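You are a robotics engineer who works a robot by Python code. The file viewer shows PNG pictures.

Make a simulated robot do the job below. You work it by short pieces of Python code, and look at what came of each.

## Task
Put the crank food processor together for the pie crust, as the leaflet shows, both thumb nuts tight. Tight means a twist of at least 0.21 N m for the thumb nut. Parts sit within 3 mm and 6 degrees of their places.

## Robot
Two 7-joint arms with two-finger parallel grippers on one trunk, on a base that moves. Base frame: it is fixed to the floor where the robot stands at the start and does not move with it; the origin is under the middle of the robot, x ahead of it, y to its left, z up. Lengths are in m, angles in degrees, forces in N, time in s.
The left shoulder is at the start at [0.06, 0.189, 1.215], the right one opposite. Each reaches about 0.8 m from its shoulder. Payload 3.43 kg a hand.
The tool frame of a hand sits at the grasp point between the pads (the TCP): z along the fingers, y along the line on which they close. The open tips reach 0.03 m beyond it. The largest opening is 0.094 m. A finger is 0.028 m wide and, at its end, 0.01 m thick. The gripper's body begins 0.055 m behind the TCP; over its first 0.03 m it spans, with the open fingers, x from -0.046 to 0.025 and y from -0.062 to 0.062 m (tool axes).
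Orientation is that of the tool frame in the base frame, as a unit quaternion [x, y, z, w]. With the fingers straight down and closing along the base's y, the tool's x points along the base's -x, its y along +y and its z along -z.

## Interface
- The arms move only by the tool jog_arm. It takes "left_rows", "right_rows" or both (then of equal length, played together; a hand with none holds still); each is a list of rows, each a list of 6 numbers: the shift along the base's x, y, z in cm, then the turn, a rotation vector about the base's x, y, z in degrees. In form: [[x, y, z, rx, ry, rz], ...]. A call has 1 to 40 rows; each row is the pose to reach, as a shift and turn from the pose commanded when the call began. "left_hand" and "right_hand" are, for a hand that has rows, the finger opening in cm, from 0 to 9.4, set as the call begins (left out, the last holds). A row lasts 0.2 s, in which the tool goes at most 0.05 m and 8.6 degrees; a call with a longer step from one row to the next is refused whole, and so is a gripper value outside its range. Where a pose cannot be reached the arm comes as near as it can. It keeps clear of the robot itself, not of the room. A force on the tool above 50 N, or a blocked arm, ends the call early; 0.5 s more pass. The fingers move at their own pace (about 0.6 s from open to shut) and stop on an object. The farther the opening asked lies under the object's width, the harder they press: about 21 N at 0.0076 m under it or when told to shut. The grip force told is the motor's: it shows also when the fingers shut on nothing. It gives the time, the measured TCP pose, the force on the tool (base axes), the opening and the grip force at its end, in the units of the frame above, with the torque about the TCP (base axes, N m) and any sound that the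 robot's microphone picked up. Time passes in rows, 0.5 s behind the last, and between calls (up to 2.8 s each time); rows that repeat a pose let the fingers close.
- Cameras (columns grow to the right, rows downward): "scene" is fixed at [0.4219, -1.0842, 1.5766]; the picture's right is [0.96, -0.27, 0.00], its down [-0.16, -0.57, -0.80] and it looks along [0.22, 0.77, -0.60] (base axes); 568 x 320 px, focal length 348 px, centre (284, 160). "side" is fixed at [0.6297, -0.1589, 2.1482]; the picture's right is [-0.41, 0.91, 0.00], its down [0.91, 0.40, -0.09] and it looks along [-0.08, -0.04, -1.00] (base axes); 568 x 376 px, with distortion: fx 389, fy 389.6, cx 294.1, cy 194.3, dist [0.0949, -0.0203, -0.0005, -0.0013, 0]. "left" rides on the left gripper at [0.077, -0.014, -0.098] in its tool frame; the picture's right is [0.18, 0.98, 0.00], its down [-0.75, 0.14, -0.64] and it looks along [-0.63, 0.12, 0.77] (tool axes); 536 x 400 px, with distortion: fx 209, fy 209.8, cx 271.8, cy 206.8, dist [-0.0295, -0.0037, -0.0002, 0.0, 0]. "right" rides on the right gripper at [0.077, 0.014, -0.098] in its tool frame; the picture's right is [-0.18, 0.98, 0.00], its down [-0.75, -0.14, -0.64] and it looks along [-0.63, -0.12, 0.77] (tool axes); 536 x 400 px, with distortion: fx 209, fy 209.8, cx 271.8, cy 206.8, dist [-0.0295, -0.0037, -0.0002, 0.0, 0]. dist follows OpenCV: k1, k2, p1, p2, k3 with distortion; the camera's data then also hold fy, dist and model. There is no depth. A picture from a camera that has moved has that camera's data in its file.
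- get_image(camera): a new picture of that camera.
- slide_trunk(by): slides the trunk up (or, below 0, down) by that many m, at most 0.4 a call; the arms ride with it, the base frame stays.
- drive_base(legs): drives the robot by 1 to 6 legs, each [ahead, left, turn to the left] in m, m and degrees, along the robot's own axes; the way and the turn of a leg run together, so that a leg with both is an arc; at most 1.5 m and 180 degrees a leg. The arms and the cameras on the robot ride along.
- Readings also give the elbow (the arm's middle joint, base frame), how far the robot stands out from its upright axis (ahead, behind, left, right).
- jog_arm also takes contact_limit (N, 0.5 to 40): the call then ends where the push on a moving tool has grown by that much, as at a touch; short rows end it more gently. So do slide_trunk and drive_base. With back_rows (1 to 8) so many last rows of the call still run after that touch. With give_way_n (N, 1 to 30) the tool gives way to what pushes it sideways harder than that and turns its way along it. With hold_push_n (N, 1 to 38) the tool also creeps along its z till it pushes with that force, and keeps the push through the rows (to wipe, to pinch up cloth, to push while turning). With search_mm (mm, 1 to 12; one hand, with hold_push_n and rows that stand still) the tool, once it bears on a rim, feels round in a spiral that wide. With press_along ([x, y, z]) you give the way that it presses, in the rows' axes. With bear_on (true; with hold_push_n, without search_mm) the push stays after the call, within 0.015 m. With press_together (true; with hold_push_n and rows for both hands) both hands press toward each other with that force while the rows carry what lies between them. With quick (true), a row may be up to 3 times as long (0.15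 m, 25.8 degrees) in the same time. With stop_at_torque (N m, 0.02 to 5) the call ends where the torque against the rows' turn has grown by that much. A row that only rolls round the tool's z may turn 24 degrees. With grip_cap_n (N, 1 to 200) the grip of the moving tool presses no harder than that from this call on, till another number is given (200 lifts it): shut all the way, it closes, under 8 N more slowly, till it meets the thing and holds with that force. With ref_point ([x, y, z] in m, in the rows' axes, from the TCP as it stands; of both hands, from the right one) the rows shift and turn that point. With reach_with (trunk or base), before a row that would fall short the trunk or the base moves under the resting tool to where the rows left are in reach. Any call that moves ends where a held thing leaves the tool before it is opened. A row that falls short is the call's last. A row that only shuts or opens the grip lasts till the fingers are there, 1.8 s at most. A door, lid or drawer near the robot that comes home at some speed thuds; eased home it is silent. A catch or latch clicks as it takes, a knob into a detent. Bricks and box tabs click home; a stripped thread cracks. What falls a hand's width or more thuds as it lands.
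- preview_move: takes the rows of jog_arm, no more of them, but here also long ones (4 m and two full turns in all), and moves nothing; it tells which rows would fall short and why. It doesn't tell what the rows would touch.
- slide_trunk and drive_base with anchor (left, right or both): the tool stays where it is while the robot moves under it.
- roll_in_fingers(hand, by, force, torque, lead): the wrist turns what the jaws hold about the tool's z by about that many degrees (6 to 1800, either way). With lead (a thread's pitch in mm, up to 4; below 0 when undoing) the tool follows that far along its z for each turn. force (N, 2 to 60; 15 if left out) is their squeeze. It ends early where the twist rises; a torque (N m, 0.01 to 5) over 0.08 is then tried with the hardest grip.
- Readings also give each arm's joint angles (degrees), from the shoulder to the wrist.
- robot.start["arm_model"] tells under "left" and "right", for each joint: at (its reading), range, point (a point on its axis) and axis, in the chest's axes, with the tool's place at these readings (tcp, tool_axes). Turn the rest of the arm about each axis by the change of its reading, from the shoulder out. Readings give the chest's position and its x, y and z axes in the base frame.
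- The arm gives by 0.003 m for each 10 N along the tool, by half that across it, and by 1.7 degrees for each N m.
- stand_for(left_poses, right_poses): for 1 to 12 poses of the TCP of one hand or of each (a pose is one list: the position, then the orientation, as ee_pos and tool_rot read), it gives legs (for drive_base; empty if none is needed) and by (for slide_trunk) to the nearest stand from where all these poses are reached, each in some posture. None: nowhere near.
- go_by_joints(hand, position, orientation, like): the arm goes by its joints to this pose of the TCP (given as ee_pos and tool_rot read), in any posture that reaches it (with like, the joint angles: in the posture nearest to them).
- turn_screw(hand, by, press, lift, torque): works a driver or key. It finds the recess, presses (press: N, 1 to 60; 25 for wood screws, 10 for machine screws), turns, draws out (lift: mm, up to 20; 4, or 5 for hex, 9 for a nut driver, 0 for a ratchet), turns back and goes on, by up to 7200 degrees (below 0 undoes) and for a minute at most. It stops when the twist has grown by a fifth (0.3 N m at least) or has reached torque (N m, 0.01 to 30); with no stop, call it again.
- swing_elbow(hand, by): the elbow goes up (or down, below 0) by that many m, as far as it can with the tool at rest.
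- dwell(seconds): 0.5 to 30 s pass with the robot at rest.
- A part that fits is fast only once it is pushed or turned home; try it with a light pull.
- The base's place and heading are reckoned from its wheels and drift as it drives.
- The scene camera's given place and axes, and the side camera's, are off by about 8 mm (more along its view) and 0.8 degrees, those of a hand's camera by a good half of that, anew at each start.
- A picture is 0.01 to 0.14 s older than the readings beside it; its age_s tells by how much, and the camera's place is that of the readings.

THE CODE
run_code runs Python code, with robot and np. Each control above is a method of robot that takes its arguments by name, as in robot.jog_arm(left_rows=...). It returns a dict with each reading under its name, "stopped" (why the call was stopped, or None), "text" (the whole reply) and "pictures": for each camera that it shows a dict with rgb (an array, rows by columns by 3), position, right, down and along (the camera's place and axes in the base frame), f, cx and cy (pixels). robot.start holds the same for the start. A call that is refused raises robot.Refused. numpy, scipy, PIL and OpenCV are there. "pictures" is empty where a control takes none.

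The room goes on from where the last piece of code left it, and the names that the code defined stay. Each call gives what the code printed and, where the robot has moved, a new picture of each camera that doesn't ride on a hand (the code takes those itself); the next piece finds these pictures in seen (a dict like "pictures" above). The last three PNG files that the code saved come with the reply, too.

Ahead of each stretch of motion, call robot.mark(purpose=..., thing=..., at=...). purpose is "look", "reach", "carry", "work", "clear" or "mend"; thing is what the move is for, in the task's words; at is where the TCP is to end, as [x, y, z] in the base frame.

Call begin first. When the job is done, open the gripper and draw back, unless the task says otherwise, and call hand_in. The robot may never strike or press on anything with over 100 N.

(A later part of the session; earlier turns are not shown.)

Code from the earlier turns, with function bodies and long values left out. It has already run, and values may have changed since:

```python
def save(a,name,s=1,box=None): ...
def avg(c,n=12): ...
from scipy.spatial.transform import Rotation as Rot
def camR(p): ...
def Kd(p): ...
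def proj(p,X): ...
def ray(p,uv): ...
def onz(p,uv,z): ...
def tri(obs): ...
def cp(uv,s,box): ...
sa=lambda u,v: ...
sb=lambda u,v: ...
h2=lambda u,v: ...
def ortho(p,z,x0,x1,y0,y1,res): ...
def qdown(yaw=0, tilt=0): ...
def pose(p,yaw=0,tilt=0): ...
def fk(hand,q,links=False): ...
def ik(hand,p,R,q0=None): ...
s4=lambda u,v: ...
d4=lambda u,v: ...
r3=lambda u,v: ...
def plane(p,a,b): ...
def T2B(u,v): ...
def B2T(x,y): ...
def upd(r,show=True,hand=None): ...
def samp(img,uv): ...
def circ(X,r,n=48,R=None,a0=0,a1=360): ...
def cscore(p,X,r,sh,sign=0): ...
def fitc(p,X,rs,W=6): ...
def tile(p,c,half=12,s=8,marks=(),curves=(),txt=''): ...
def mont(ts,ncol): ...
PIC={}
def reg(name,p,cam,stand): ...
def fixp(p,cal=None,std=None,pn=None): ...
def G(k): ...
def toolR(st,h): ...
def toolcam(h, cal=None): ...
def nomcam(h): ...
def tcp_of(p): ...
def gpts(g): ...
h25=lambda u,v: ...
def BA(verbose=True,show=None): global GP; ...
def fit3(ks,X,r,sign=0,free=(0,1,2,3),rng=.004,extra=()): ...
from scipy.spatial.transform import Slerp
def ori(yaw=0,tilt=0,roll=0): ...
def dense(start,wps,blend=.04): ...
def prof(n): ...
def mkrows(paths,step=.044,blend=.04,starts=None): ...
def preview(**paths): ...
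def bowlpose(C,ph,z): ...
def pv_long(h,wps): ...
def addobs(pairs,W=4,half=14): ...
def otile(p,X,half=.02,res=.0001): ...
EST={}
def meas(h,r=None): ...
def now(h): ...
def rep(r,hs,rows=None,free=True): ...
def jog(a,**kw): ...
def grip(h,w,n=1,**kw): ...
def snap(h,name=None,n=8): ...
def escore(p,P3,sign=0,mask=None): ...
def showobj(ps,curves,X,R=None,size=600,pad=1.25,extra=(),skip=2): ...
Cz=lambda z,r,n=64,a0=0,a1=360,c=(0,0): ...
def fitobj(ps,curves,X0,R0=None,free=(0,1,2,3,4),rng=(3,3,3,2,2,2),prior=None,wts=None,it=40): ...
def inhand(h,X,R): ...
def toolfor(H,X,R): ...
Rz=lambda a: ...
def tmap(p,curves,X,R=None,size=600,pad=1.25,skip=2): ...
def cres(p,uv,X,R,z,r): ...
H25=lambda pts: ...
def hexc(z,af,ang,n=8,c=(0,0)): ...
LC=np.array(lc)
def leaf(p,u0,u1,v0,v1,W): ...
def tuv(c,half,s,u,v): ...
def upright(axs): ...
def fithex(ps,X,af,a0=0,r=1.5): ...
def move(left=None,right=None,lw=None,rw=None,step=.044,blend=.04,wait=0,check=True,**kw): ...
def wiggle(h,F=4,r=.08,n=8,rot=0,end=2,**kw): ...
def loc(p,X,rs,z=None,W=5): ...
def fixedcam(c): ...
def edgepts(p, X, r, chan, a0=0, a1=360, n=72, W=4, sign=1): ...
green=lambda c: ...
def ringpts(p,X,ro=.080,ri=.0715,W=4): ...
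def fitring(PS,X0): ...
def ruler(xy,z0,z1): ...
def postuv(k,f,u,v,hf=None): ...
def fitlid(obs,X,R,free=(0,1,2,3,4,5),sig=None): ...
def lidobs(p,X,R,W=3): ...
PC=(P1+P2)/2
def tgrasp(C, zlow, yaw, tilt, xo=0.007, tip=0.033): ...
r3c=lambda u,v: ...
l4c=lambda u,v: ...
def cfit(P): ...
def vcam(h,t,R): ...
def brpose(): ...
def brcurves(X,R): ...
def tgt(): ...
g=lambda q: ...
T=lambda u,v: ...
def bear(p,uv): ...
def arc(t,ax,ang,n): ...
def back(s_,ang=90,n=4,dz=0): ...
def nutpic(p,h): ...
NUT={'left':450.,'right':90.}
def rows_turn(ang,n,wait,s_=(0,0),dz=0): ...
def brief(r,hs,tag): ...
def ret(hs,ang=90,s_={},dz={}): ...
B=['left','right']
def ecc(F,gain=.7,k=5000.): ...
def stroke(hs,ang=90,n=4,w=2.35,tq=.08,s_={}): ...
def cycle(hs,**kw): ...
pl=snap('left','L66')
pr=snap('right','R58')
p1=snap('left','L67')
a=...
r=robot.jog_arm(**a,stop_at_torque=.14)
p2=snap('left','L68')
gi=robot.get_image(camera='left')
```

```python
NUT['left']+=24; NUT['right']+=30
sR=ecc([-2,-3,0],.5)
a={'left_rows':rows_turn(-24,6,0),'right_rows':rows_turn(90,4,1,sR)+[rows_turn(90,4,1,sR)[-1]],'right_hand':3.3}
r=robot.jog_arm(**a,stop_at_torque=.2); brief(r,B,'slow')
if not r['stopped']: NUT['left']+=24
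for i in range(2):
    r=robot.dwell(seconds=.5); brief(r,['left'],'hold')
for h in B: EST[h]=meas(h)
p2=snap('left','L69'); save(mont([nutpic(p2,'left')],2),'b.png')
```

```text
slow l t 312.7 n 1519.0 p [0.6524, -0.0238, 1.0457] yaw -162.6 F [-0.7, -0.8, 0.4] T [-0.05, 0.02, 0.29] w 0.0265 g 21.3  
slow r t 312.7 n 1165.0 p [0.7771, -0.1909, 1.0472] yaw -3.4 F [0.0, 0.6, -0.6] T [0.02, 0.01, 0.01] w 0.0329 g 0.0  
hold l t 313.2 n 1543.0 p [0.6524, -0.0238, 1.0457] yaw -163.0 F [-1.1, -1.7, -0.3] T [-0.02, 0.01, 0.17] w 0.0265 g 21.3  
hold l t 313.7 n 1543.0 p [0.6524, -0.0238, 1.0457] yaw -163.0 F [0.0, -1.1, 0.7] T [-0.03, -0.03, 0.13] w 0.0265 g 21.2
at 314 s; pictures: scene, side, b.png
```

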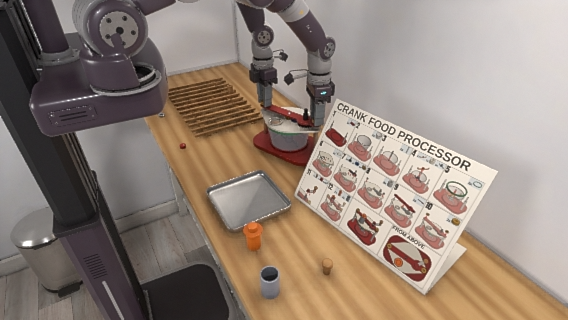

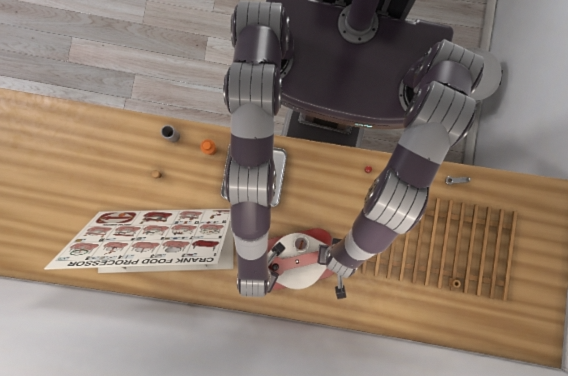

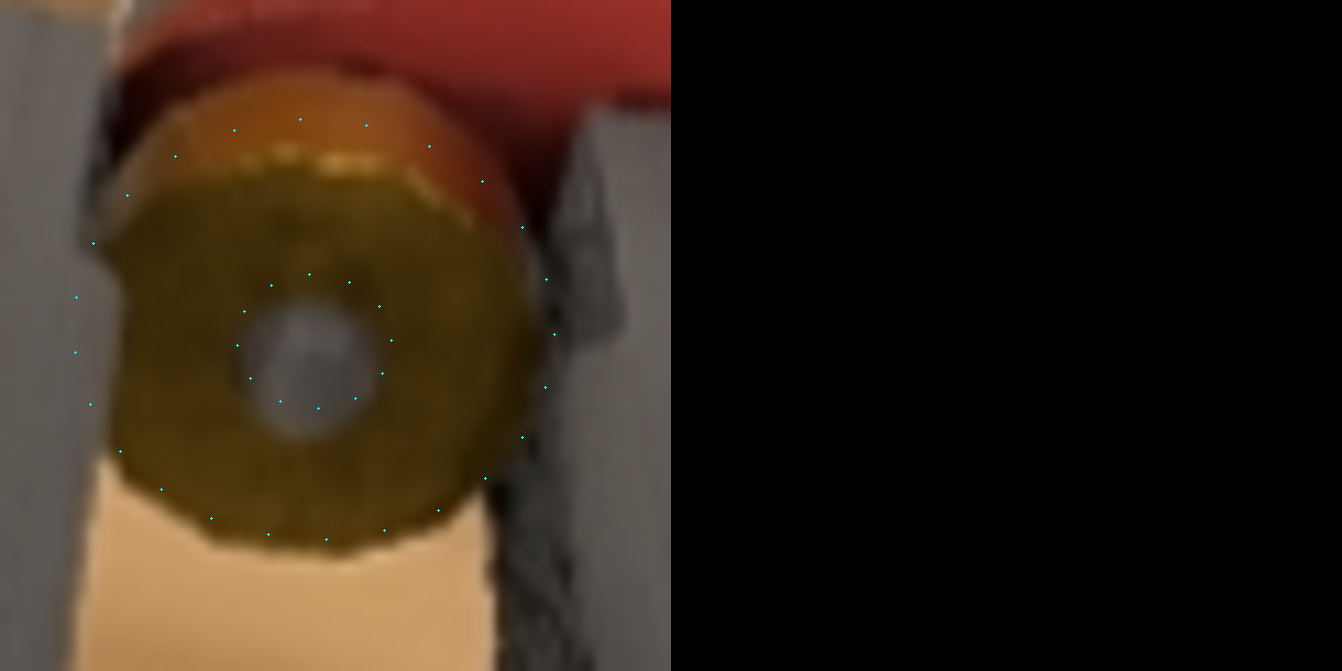

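```python
pr=snap('right','R59'); sd=fixedcam('side'); s0=G('side')
X=np.r_[PC[:2],.89]
save(mont([tile(s0,proj(s0,X)[0],50,7),tile(sd,proj(s0,X)[0],50,7),nutpic(pr,'right')],3),'b.png')
R_=['right']
for i in range(2):
    r=cycle(R_,tq=.1)
    if r.get('end'): break
```

```text
turn r t 315.3 n 1255.0 p [0.7775, -0.1908, 1.0469] yaw -93.3 F [-0.1, 3.1, 0.0] T [0.05, -0.03, 0.03] w 0.027 g 8.6  
back r t 317.0 n 1255.0 p [0.7773, -0.1937, 1.0465] yaw -3.2 F [0.2, 0.0, 0.1] T [0.01, 0.02, 0.02] w 0.0326 g 0.1  
turn r t 318.8 n 1345.0 p [0.7774, -0.1914, 1.0456] yaw -93.5 F [-0.8, 2.1, 0.3] T [-0.02, 0.01, -0.02] w 0.0266 g 7.8  
back r t 320.5 n 1345.0 p [0.7776, -0.1914, 1.0465] yaw -3.1 F [0.2, 0.2, 0.3] T [0.01, 0.01, 0.01] w 0.0327 g 0.3
at 320 s; pictures: scene, side
```

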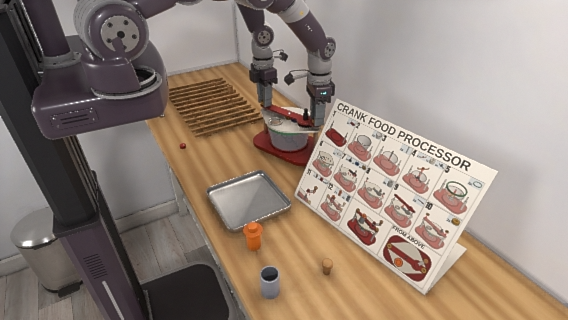

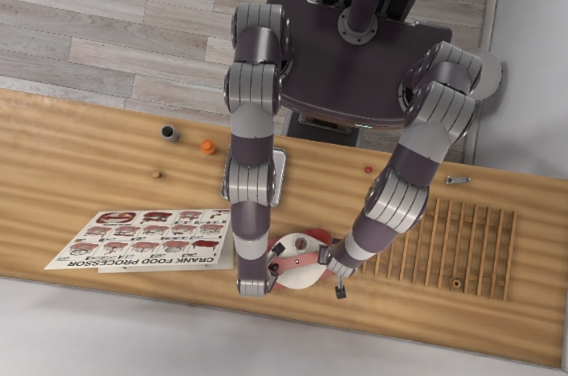

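```python
for h in B: EST[h]=meas(h)
pr=snap('right','R60'); sd=fixedcam('side')
save(mont([tile(s0,proj(s0,X)[0],50,6),tile(sd,proj(s0,X)[0],50,6),nutpic(G('R59'),'right'),nutpic(pr,'right')],2),'c.png')
```

```text
at 320 s; pictures: c.png
```

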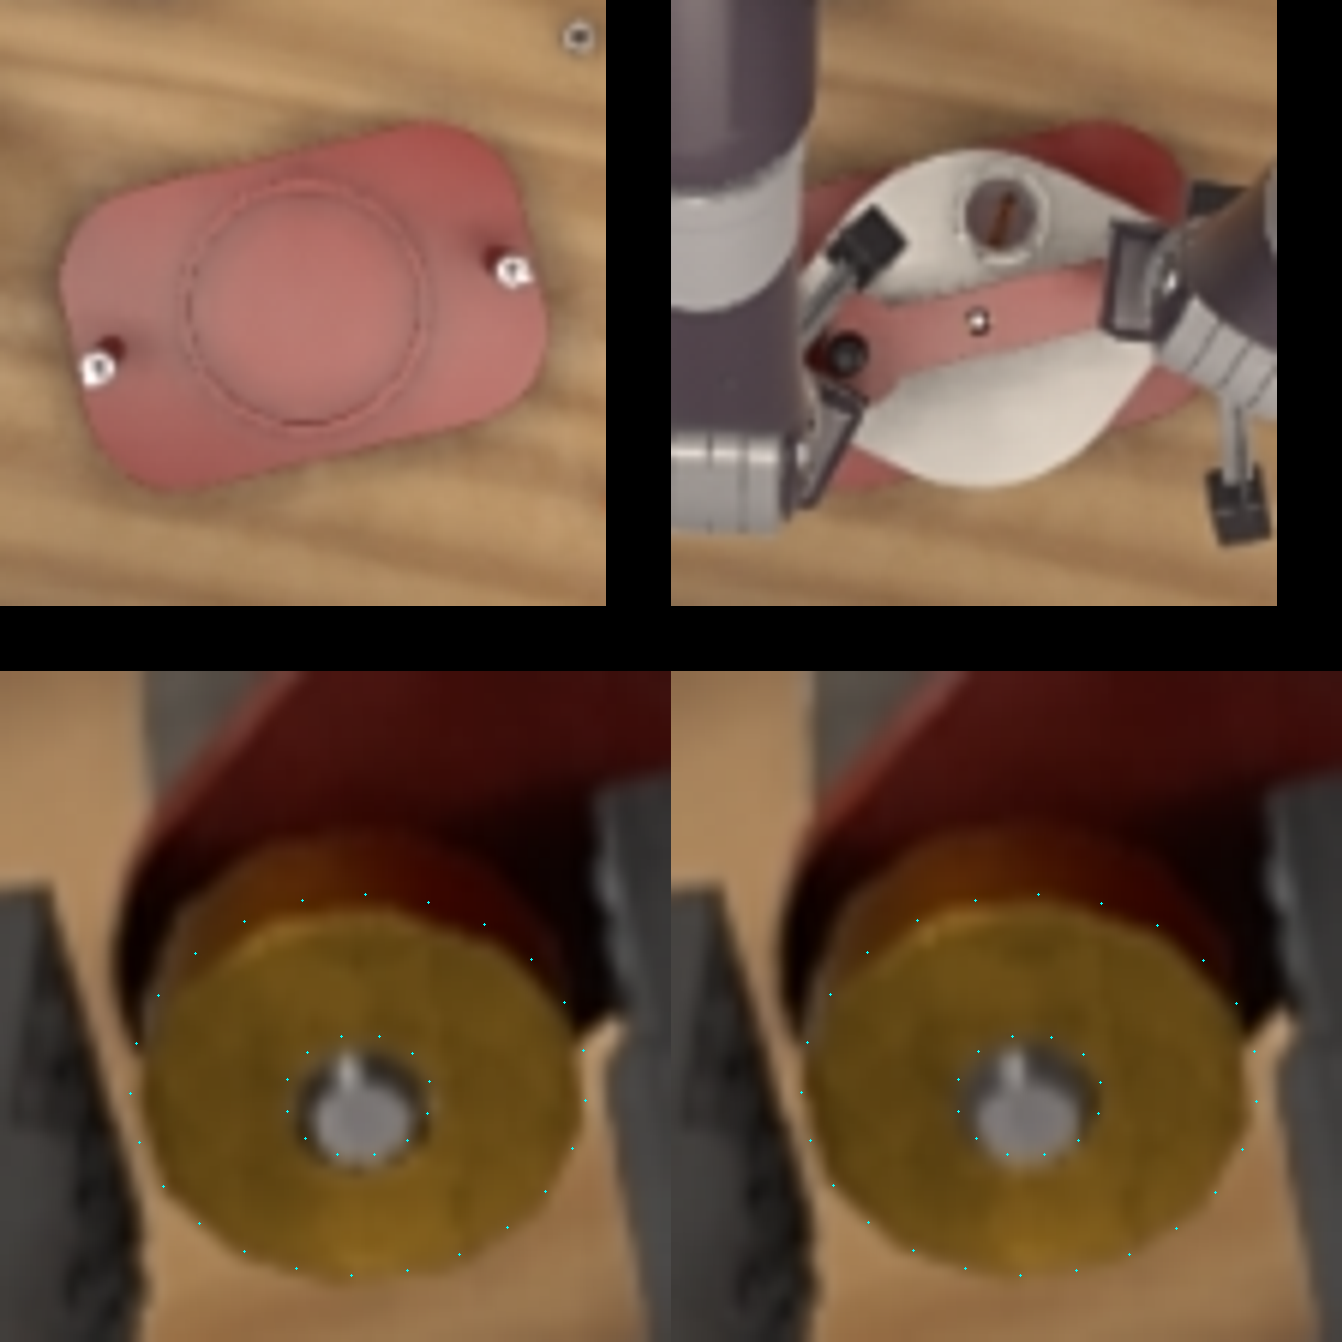

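```python
r=stroke(R_,n=7,w=0,tq=.25)
T1=r['right_wrist_torque'][2]
if not r['stopped'] and T1<.2:
    ret(R_)
    a={'right_rows':rows_turn(-90,15,2,dz=-.0001),'right_hand':0}
    r=robot.jog_arm(**a,stop_at_torque=.31); brief(r,R_,'slow')
    if not r['stopped']: NUT['right']+=90
EST['right']=meas('right'); pr=snap('right','R61'); save(nutpic(pr,'right'),'a.png')
```

```text
turn r t 322.9 n 1435.0 p [0.7776, -0.1915, 1.0461] yaw -93.3 F [-1.6, -1.2, 0.1] T [0.01, 0.0, 0.11] w 0.0261 g 20.9  
back r t 324.6 n 1435.0 p [0.7773, -0.1913, 1.0456] yaw -3.1 F [-0.5, -0.1, -0.4] T [0.04, -0.01, 0.01] w 0.0335 g 0.1  
slow r t 330.1 n 1435.0 p [0.7773, -0.1915, 1.0456] yaw -93.0 F [-1.6, -1.6, 0.2] T [0.0, -0.01, 0.23] w 0.0266 g 20.6
at 330 s; pictures: scene, side, a.png
```

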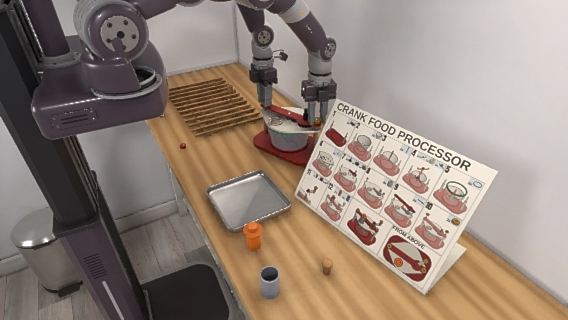

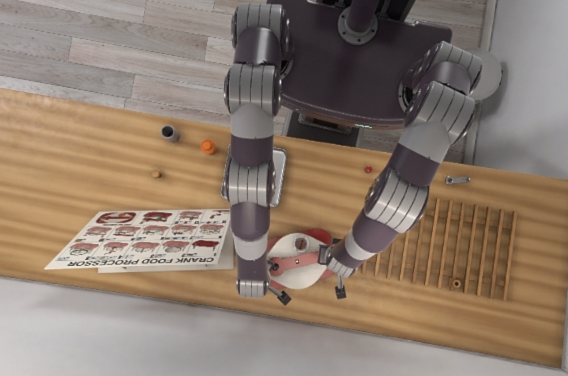

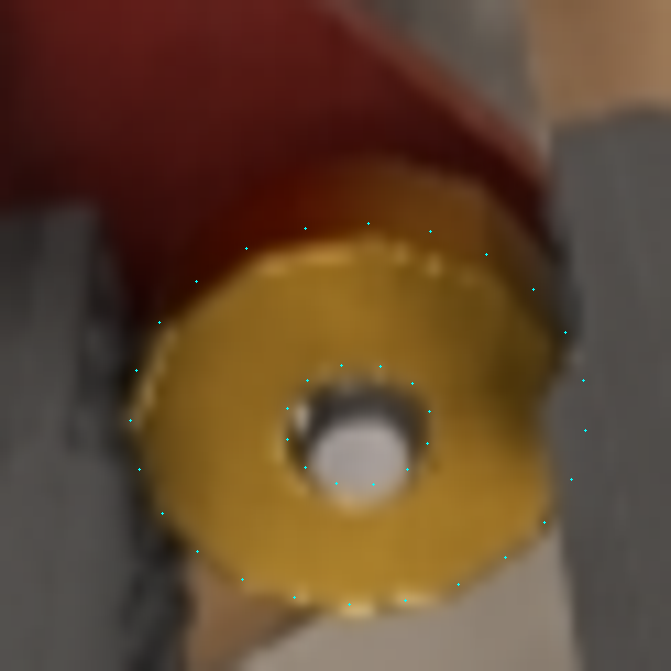

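```python
a={'right_rows':rows_turn(-15,3,0),'left_rows':rows_turn(-8,3,0)}
print(robot.preview_move(**a)['text'])
r=robot.jog_arm(**a,stop_at_torque=.35); brief(r,B,'last'); print(r.get('sound'), r['text'][-200:])
for h in B: EST[h]=meas(h)
pr=snap('right','R62'); pl=snap('left','L70'); save(mont([nutpic(pl,'left'),nutpic(pr,'right')],2),'a.png')
```

```text
every row is in reach
last l t 331.4 n 1543.0 p [0.6524, -0.0238, 1.0457] yaw -170.4 F [1.3, 2.3, 0.0] T [0.03, 0.0, 0.33] w 0.0265 g 21.5  
last r t 331.4 n 1525.0 p [0.7772, -0.1915, 1.0456] yaw -107.8 F [-1.5, -3.0, 1.6] T [0.0, -0.03, 0.33] w 0.0266 g 21.3  
None -0.1979, 10.2]
stands out: [0.641, 0.263, 0.268, 0.267]
chest position: [0.2085, -0.1983, 1.3883]
chest axes: [[0.9838, 0.1793, -0.0024], [-0.1793, 0.9838, 0.0], [0.0024, 0.0005, 1.0]]
stops so far: 1
at 331 s; pictures: scene, side, a.png
```

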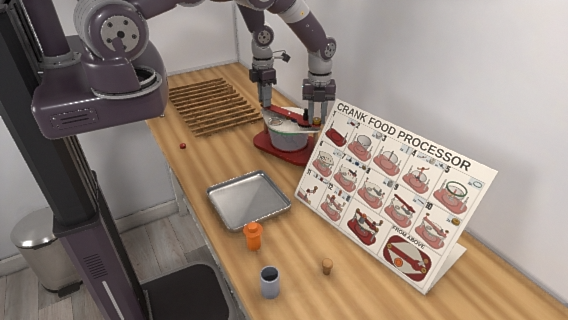

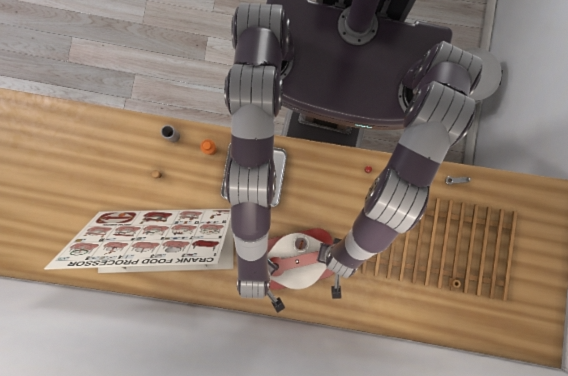

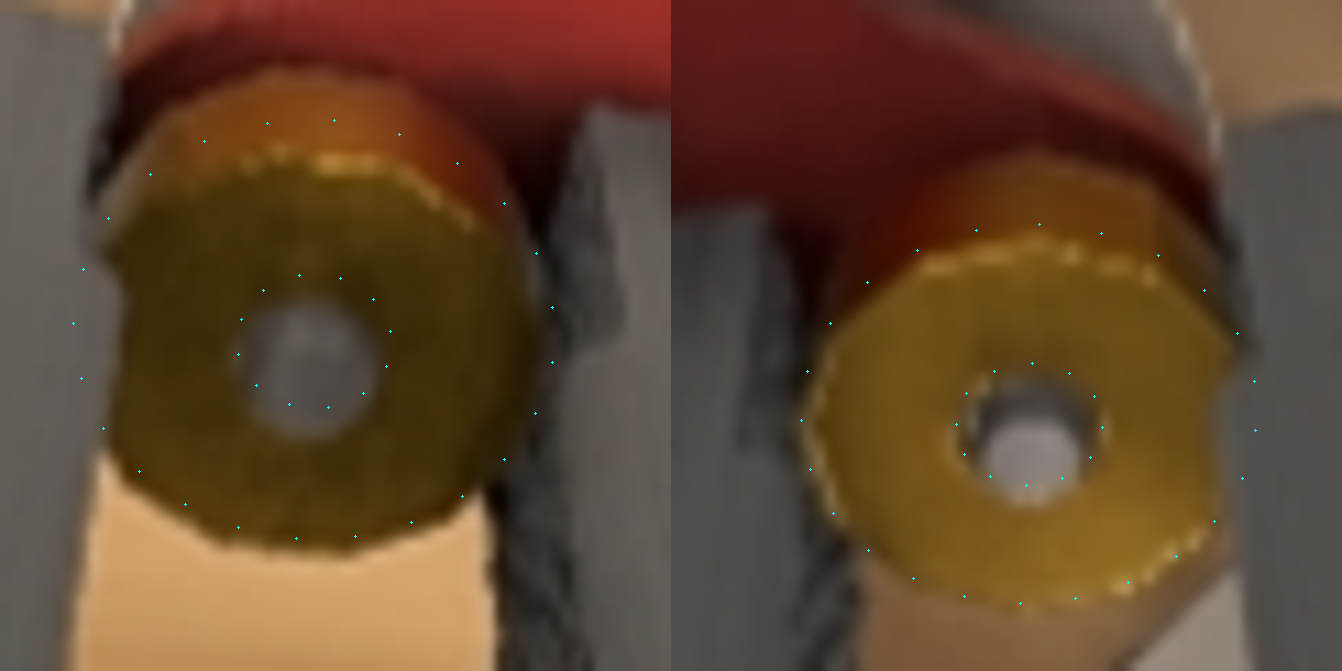

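```python
def views(X,lim=.35,rowmax=225):
    out=[]
    for k in PIC:
        p=G(k); c=(np.array(X)-p['position'])@camR(p).T
        if c[2]>0 and np.hypot(c[0],c[1])/c[2]<1.6 and np.linalg.norm(c)<lim:
            q=proj(p,X)[0]
            if 0<q[0]<536 and 0<q[1]<rowmax: out.append((k,np.round(q).tolist(),round(float(np.linalg.norm(c)),3)))
    return out
for nm,X in dict(crank=(.275,.265,.89),cap=(.358,-.012,.89),knob=(.65,-.627,.9),tube=(.5134,-.64,.92),push=(.506,-.51,.92)).items(): print(nm,views(X))
X=np.array([.275,.265,.895])
ks=['L55','L56','L40']
CT={k:proj(G(k),X)[0] for k in ks}; print(CT)
save(tile(G('L55'),CT['L55'],60,11),'a.png'); save(tile(G('L56'),CT['L56'],75,9),'b.png')
save(leaf(G('R45'),0,.45,.62,1,1300),'c.png')
```

```text
crank [('L40', [510.0, 93.0], 0.26), ('L55', [364.0, 157.0], 0.191), ('L56', [379.0, 192.0], 0.161)]
cap [('R3', [430.0, 89.0], 0.321), ('R4', [469.0, 102.0], 0.275), ('L24', [46.0, 86.0], 0.261), ('L40', [155.0, 129.0], 0.21), ('L41', [166.0, 172.0], 0.202)]
knob [('R8', [203.0, 158.0], 0.199), ('R9', [203.0, 158.0], 0.199), ('R10', [177.0, 147.0], 0.148), ('R11', [178.0, 148.0], 0.148), ('R16', [302.0, 219.0], 0.201)]
tube [('R16', [278.0, 39.0], 0.126), ('R17', [282.0, 33.0], 0.086)]
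push [('R8', [450.0, 46.0], 0.184), ('R9', [449.0, 45.0], 0.184), ('R10', [495.0, 156.0], 0.172), ('R11', [495.0, 156.0], 0.172), ('R42', [126.0, 19.0], 0.148)]
{'L55': array([366.521 , 159.4885]), 'L56': array([382.0247, 196.5213]), 'L40': array([515.7363,  94.3504])}
at 331 s; pictures: a.png, b.png, c.png
```

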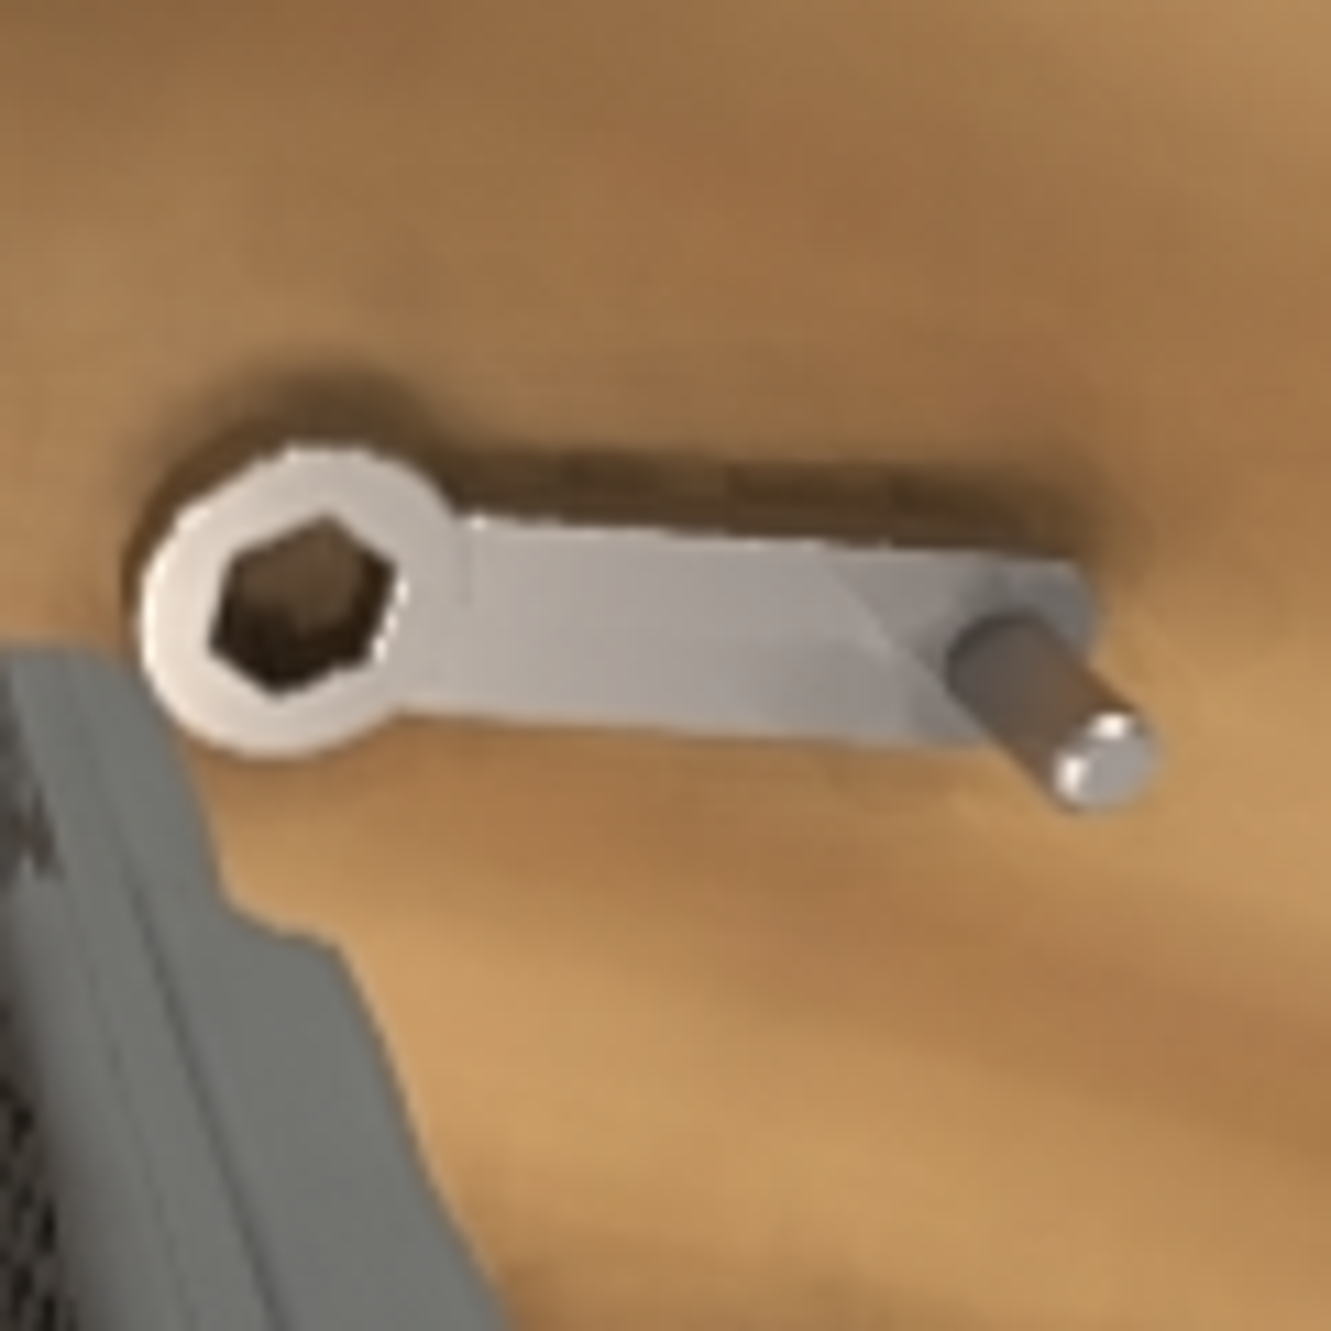

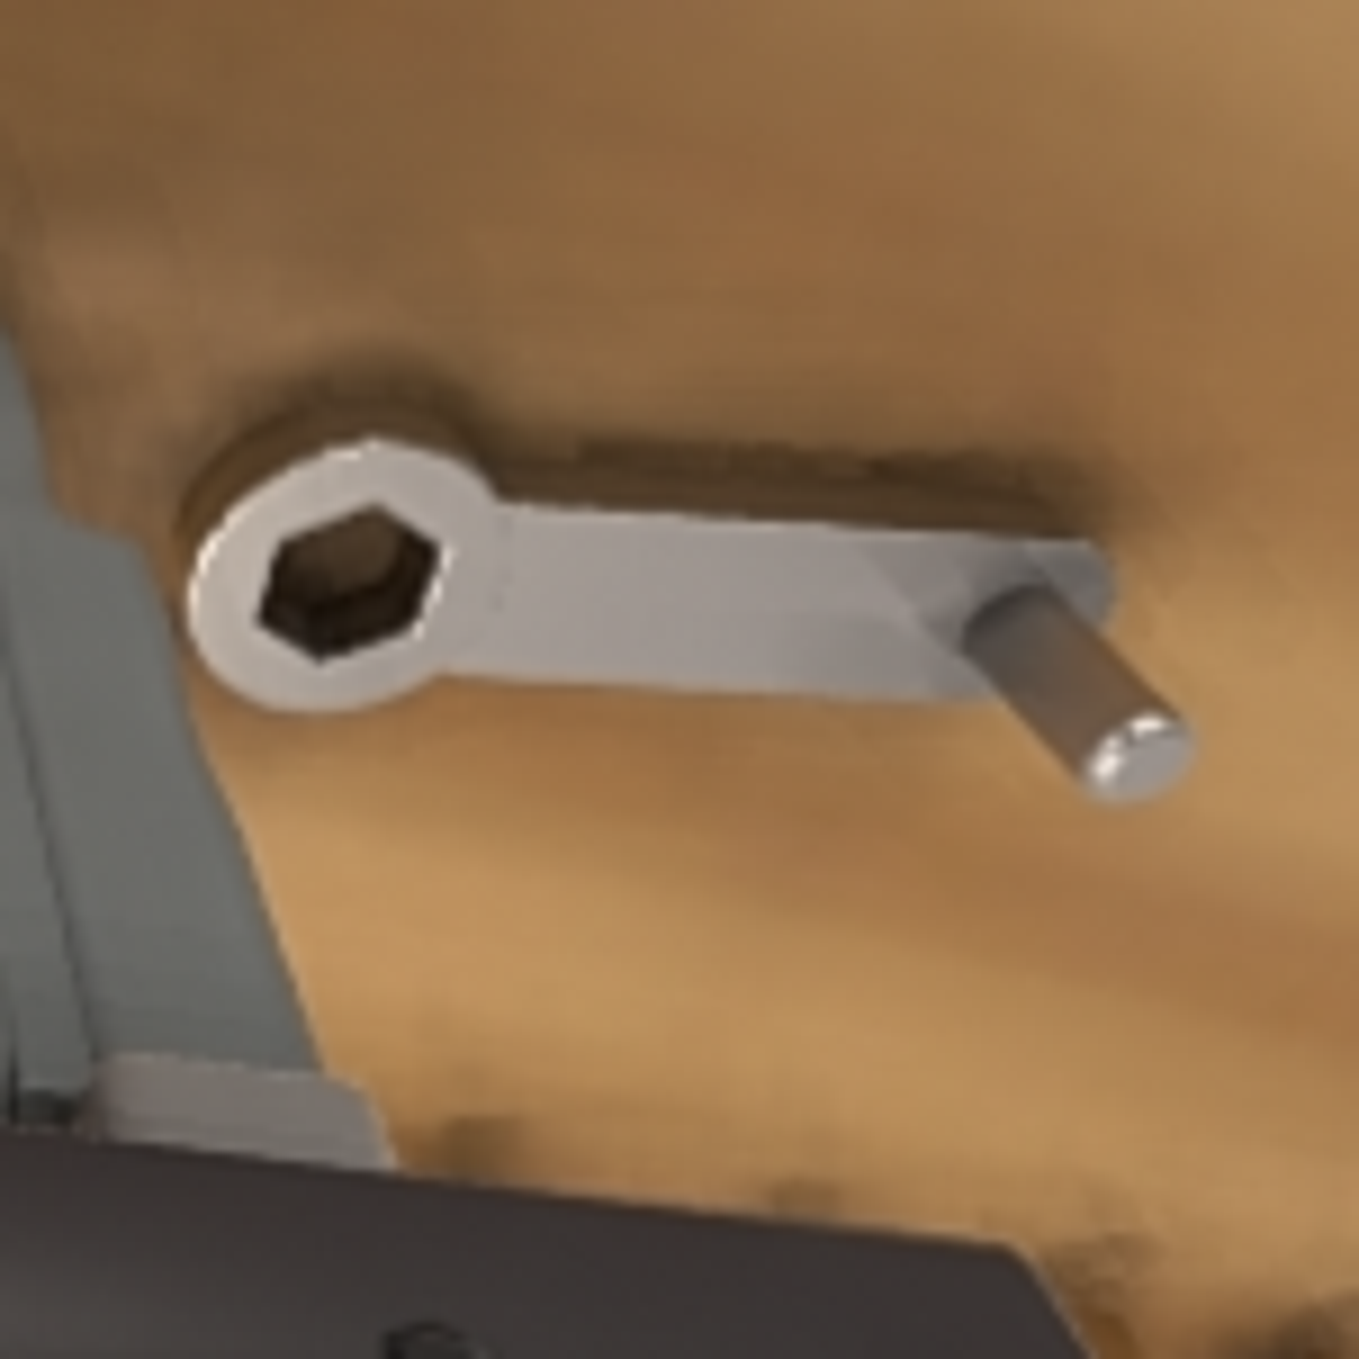

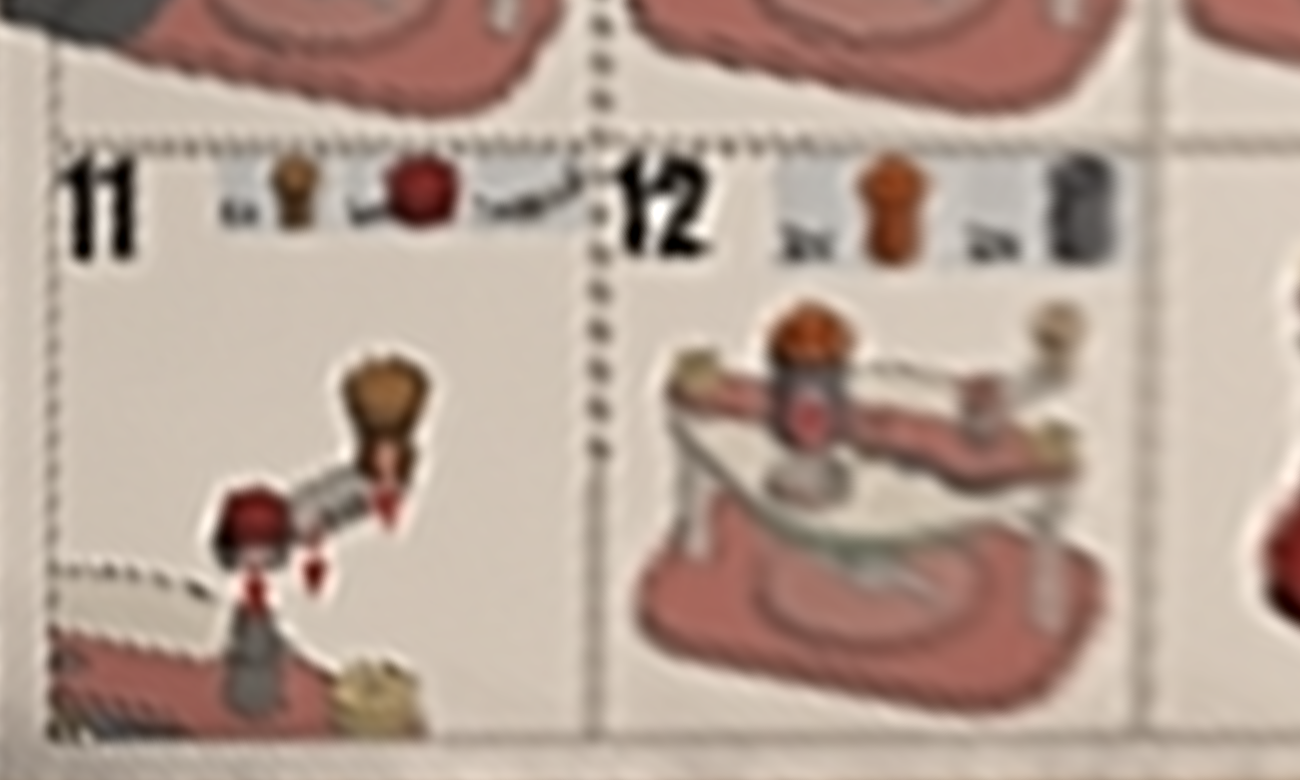

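```python
pa=G('L55'); pb=G('L56'); Ta=lambda q:tuv(CT['L55'],60,11,*q); Tb=lambda q:tuv(CT['L56'],75,9,*q)
ha_=[(325,513),(398,565),(372,655),(278,697),(207,642),(228,552)]; hb_=[(380,503),(442,552),(415,625),(322,662),(256,615),(280,542)]
print('hex c',tri([(pa,np.mean([Ta(q) for q in ha_],0)),(pb,np.mean([Tb(q) for q in hb_],0))]))
print('pin top',tri([(pa,Ta((1112,765))),(pb,Tb((1145,760)))]))
for z in(.884,.886,.888):
  for p,T,hh,e in((pa,Ta,ha_,[(470,517),(1040,560),(410,710),(950,747)]),(pb,Tb,hb_,[(510,502),(1070,540),(450,675),(960,703)])):
    H_=onz(p,np.array([T(q) for q in hh]),z); m=H_.mean(0); E=onz(p,np.array([T(q) for q in e]),z)
    d1=E[1]-E[0]; d2=E[3]-E[2]
    print(z,m,np.linalg.norm(H_-m,axis=1).mean().round(5),(np.degrees(np.arctan2(*(H_-m)[:,1::-1].T))%60).round(0),np.degrees([np.arctan2(d1[1],d1[0]),np.arctan2(d2[1],d2[0])]).round(1),'w',abs(np.cross(d1/np.linalg.norm(d1),E[2]-E[0])[2]).round(4))
print('pin base',onz(pa,Ta((1003,663)),.886),onz(pb,Tb((1020,632)),.886))
ts=[]
for k,X,hf in(('L40',(.358,-.012,.885),22),('L41',(.358,-.012,.885),22),('R4',(.358,-.012,.885),22),('R10',(.65,-.627,.897),40),('R8',(.65,-.627,.897),30),('R16',(.65,-.627,.897),30)):
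    p=g(G(k)); c=proj(p,X)[0]; print(k,c); ts.append(tile(p,c,hf,460/(2*hf+1),txt=k))
save(mont(ts,3),'a.png')
ts=[]
for k,X,hf in(('R16',(.5134,-.64,.91),70),('R17',(.5134,-.64,.91),90),('R10',(.506,-.51,.915),70),('R8',(.506,-.51,.915),70)):
    p=g(G(k)); c=proj(p,X)[0]; print(k,c); ts.append(tile(p,c,hf,640/(2*hf+1),txt=k))
save(mont(ts,2),'b.png')
```

```text
hex c (array([0.2863, 0.2453, 0.8836]), [array([ 1.1, -0.4]), array([-1.4,  0.4])])
pin top (array([0.2615, 0.295 , 0.9015]), [array([ 1.1, -0.6]), array([-1.3,  0.6])])
0.884 [0.2871 0.2446 0.884 ] 0.00753 [27. 26. 27. 27. 25. 26.] [116.3 116.2] w 0.016
0.884 [0.2855 0.2457 0.884 ] 0.00738 [24. 25. 28. 26. 23. 28.] [116.2 116.5] w 0.0163
0.886 [0.2866 0.2436 0.886 ] 0.00744 [27. 26. 27. 27. 25. 26.] [116.3 116.2] w 0.0158
0.886 [0.2848 0.2443 0.886 ] 0.00726 [24. 25. 28. 26. 23. 28.] [116.2 116.5] w 0.0161
0.888 [0.2861 0.2425 0.888 ] 0.00735 [27. 26. 27. 27. 25. 26.] [116.3 116.2] w 0.0156
0.888 [0.2841 0.2429 0.888 ] 0.00714 [24. 25. 28. 26. 23. 28.] [116.2 116.5] w 0.0158
pin base [0.2625 0.2939 0.886 ] [0.2609 0.2941 0.886 ]
L40 [157.0798 126.65  ]
L41 [168.5644 169.1202]
R4 [464.4982 100.4076]
R10 [178.997  145.4565]
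R8 [204.263  156.3705]
R16 [301.9078 216.667 ]
R16 [277.5543  38.5328]
R17 [280.6784  33.2472]
R10 [488.0043 151.8925]
R8 [444.9107  45.4674]
at 331 s; pictures: a.png, b.png
```

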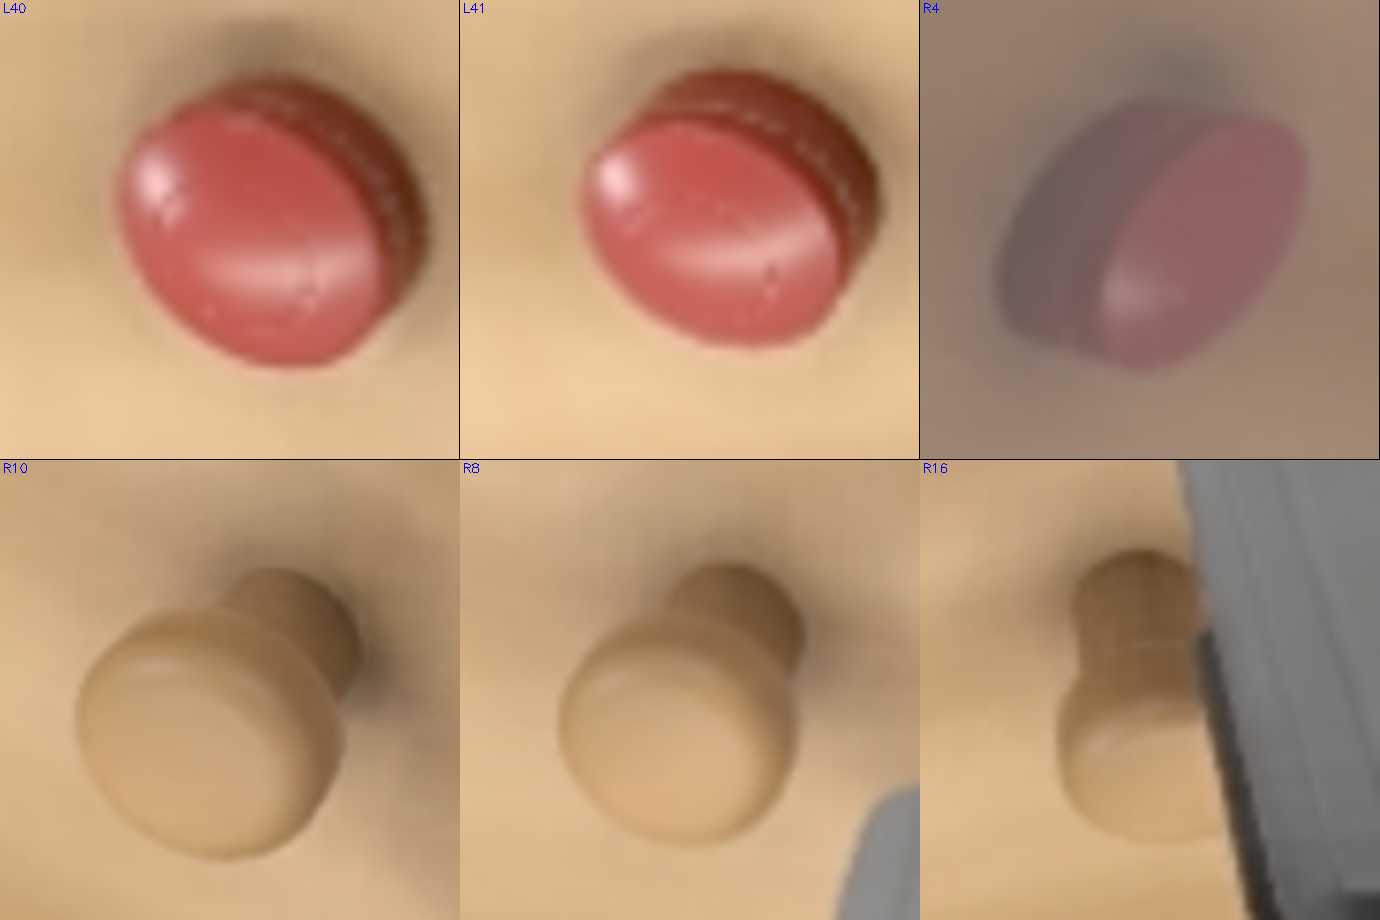

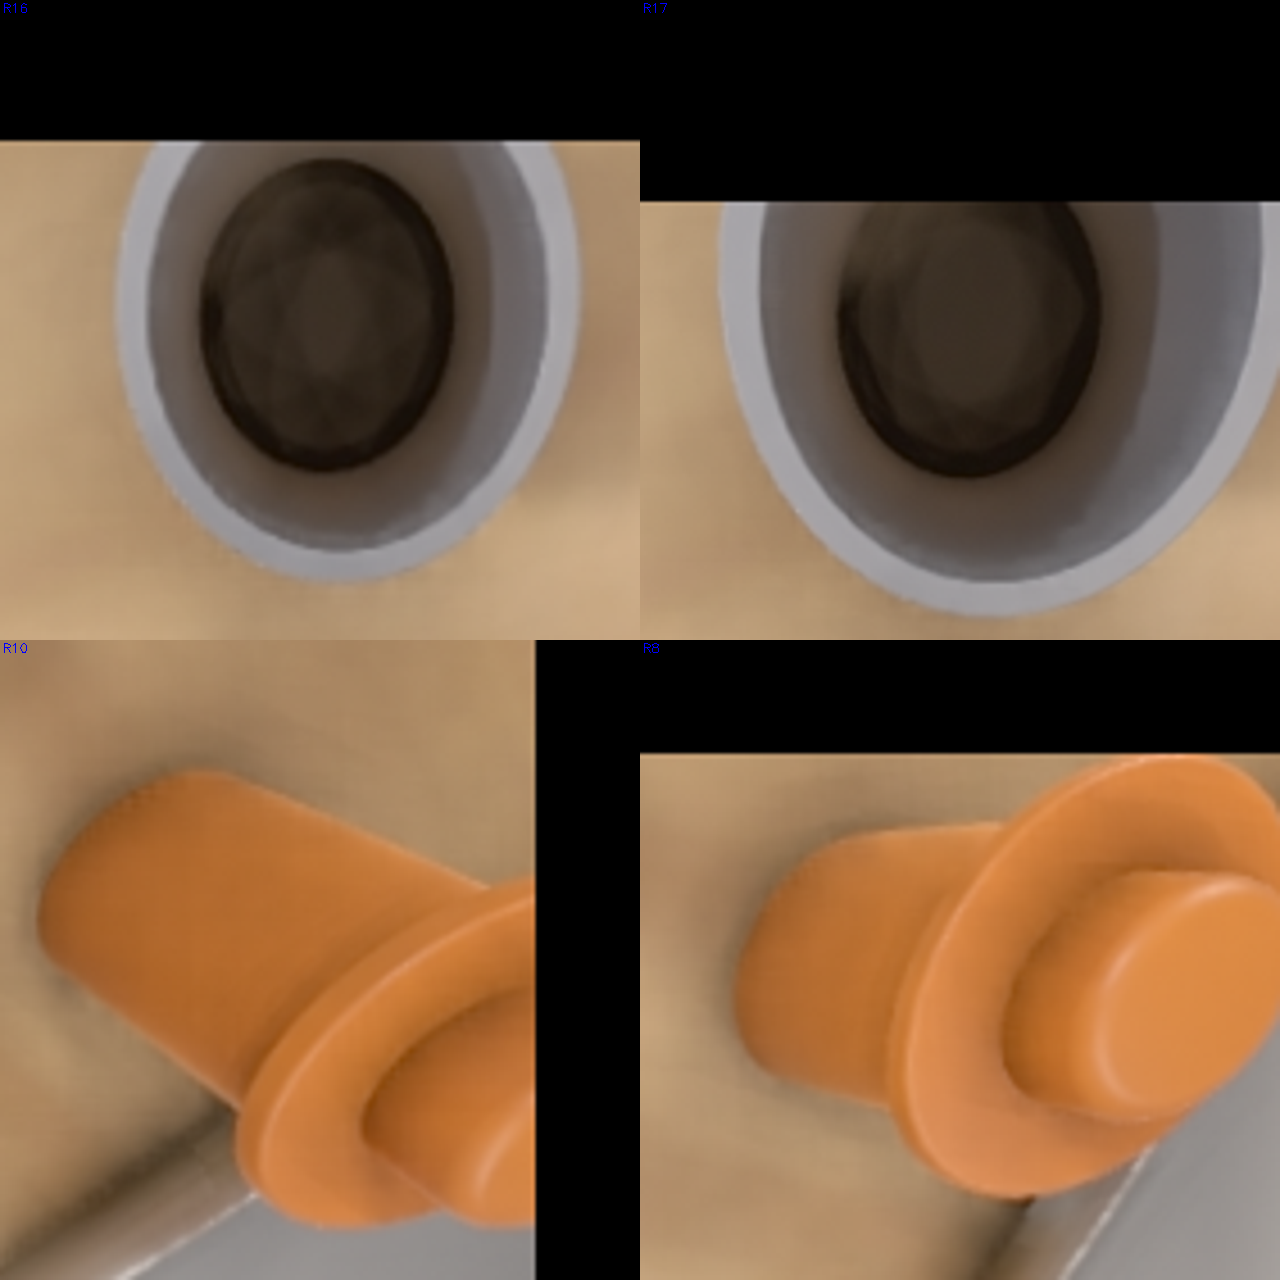

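```python
def ob(k,X,hf,S,u,v):
    p=G(k); c=proj(p,X)[0]; return p,tuv(c,hf,S/(2*hf+1),u,v)
Xc=(.358,-.012,.885); Xk=(.65,-.627,.897)
print('cap',tri([ob('L40',Xc,22,460,250,238),ob('L41',Xc,22,460,252,232),ob('R4',Xc,22,460,285,243)]))
print('knob top',tri([ob('R10',Xk,40,460,195,305),ob('R8',Xk,30,460,210,290),ob('R16',Xk,30,460,245,320)]))
for o in (ob('R10',Xk,40,460,290,178),ob('R8',Xk,30,460,275,170),ob('R16',Xk,30,460,218,148)): print(onz(o[0],o[1],.878))
print(LC)
CH=np.array([.2862,.2437,.882]); CA=116.3; uc=np.array([np.cos(np.radians(CA)),np.sin(np.radians(CA)),0])
gC=tgrasp(CH+.028*uc,.8797,CA,8,xo=0); print(gC[0])
def dense2(start,wps,blend=.04,k=.33):
    Ps=[np.array(start[0],float)]+[np.array(w[0],float) for w in wps]; Rs=[start[1]]+[w[1] for w in wps]
    L=[max(np.linalg.norm(Ps[i+1]-Ps[i]),(Rs[i+1]*Rs[i].inv()).magnitude()*k,1e-6) for i in range(len(wps))]
    S=np.r_[0,np.cumsum(L)]; sl=Slerp(S,Rot.concatenate(Rs)); Ps=np.array(Ps)
    lin=lambda s:np.array([np.interp(s,S,Ps[:,j]) for j in range(3)])
    def at(s):
        s=min(max(s,0),S[-1]); p=lin(s)
        for i in range(1,len(S)-1):
            b=min(blend,L[i-1]*.5,L[i]*.5)
            if abs(s-S[i])<b:
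                t=(s-S[i]+b)/(2*b); p=(1-t)**2*lin(S[i]-b)+2*t*(1-t)*Ps[i]+t*t*lin(S[i]+b)
        return p,sl(s)
    return at,S[-1]
def mk2(paths,step=.044,blend=.04,k=.17):
    D={h:dense2(now(h),w,blend,k) for h,w in paths.items()}; Lm=max(d[1] for d in D.values()); n=1
    while Lm/prof(n)[1]>step: n+=1
    out={}
    for h,(at,L) in D.items():
        rows=[]; st=now(h); prev=np.zeros(3)
        for f in prof(n)[0]:
            p,R=at(f*L); rv=(R*st[1].inv()).as_rotvec(degrees=True); a_=np.linalg.norm(rv)
            if a_>1:
                alt=rv-360*rv/a_
                if np.linalg.norm(alt-prev)<np.linalg.norm(rv-prev): rv=alt
            prev=rv; rows.append([float(round(x,3)) for x in np.r_[(p-st[0])*100,rv]])
        out[h+'_rows']=rows
    return out
KN=np.array([.65,-.627,.905])
tl_,Rl=now('left'); tr_,Rr=now('right')
Lp=[(tl_+[0,0,.035],Rl),((.56,.07,1.09),ori(-90,0)),((.44,.17,1.06),ori(0,0)),((.32,.26,1.0),ori(90,0)),(gC[0]+[0,0,.045],gC[1])]
Rp_=[(tr_+[0,0,.05],Rr),((.70,-.215,1.115),ori(-70,0)),((.59,-.32,1.07),ori(-45,0)),((.60,-.52,1.03),ori(-35,3)),((KN[0]-.008,KN[1]+.008,.985),ori(-35,8))]
a=mk2({'left':Lp,'right':Rp_}); print(len(a['left_rows']),a['left_rows'][-1]); print(robot.preview_move(**a)['text'])
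```

```text
cap (array([ 0.3571, -0.0089,  0.8875]), [array([ 0.4, -0.7]), array([-0.4,  0.5]), array([-0.1,  0.2])])
knob top (array([ 0.6479, -0.626 ,  0.9149]), [array([-1., -1.]), array([-0.7,  0.5]), array([ 1.2, -0.6])])
[ 0.65   -0.6256  0.878 ]
[ 0.6502 -0.626   0.878 ]
[ 0.6527 -0.6263  0.878 ]
[[ 0.7925 -0.2982  1.1432]
 [ 0.9695 -0.6821  1.1441]
 [ 0.8321 -0.7489  0.8835]
 [ 0.6556 -0.3642  0.8841]]
[0.2758 0.2647 0.9143]
23 [-37.644, 28.768, -8.446, -13.945, -30.792, 284.461]
every row is in reach
at 331 s; pictures: scene, side
```

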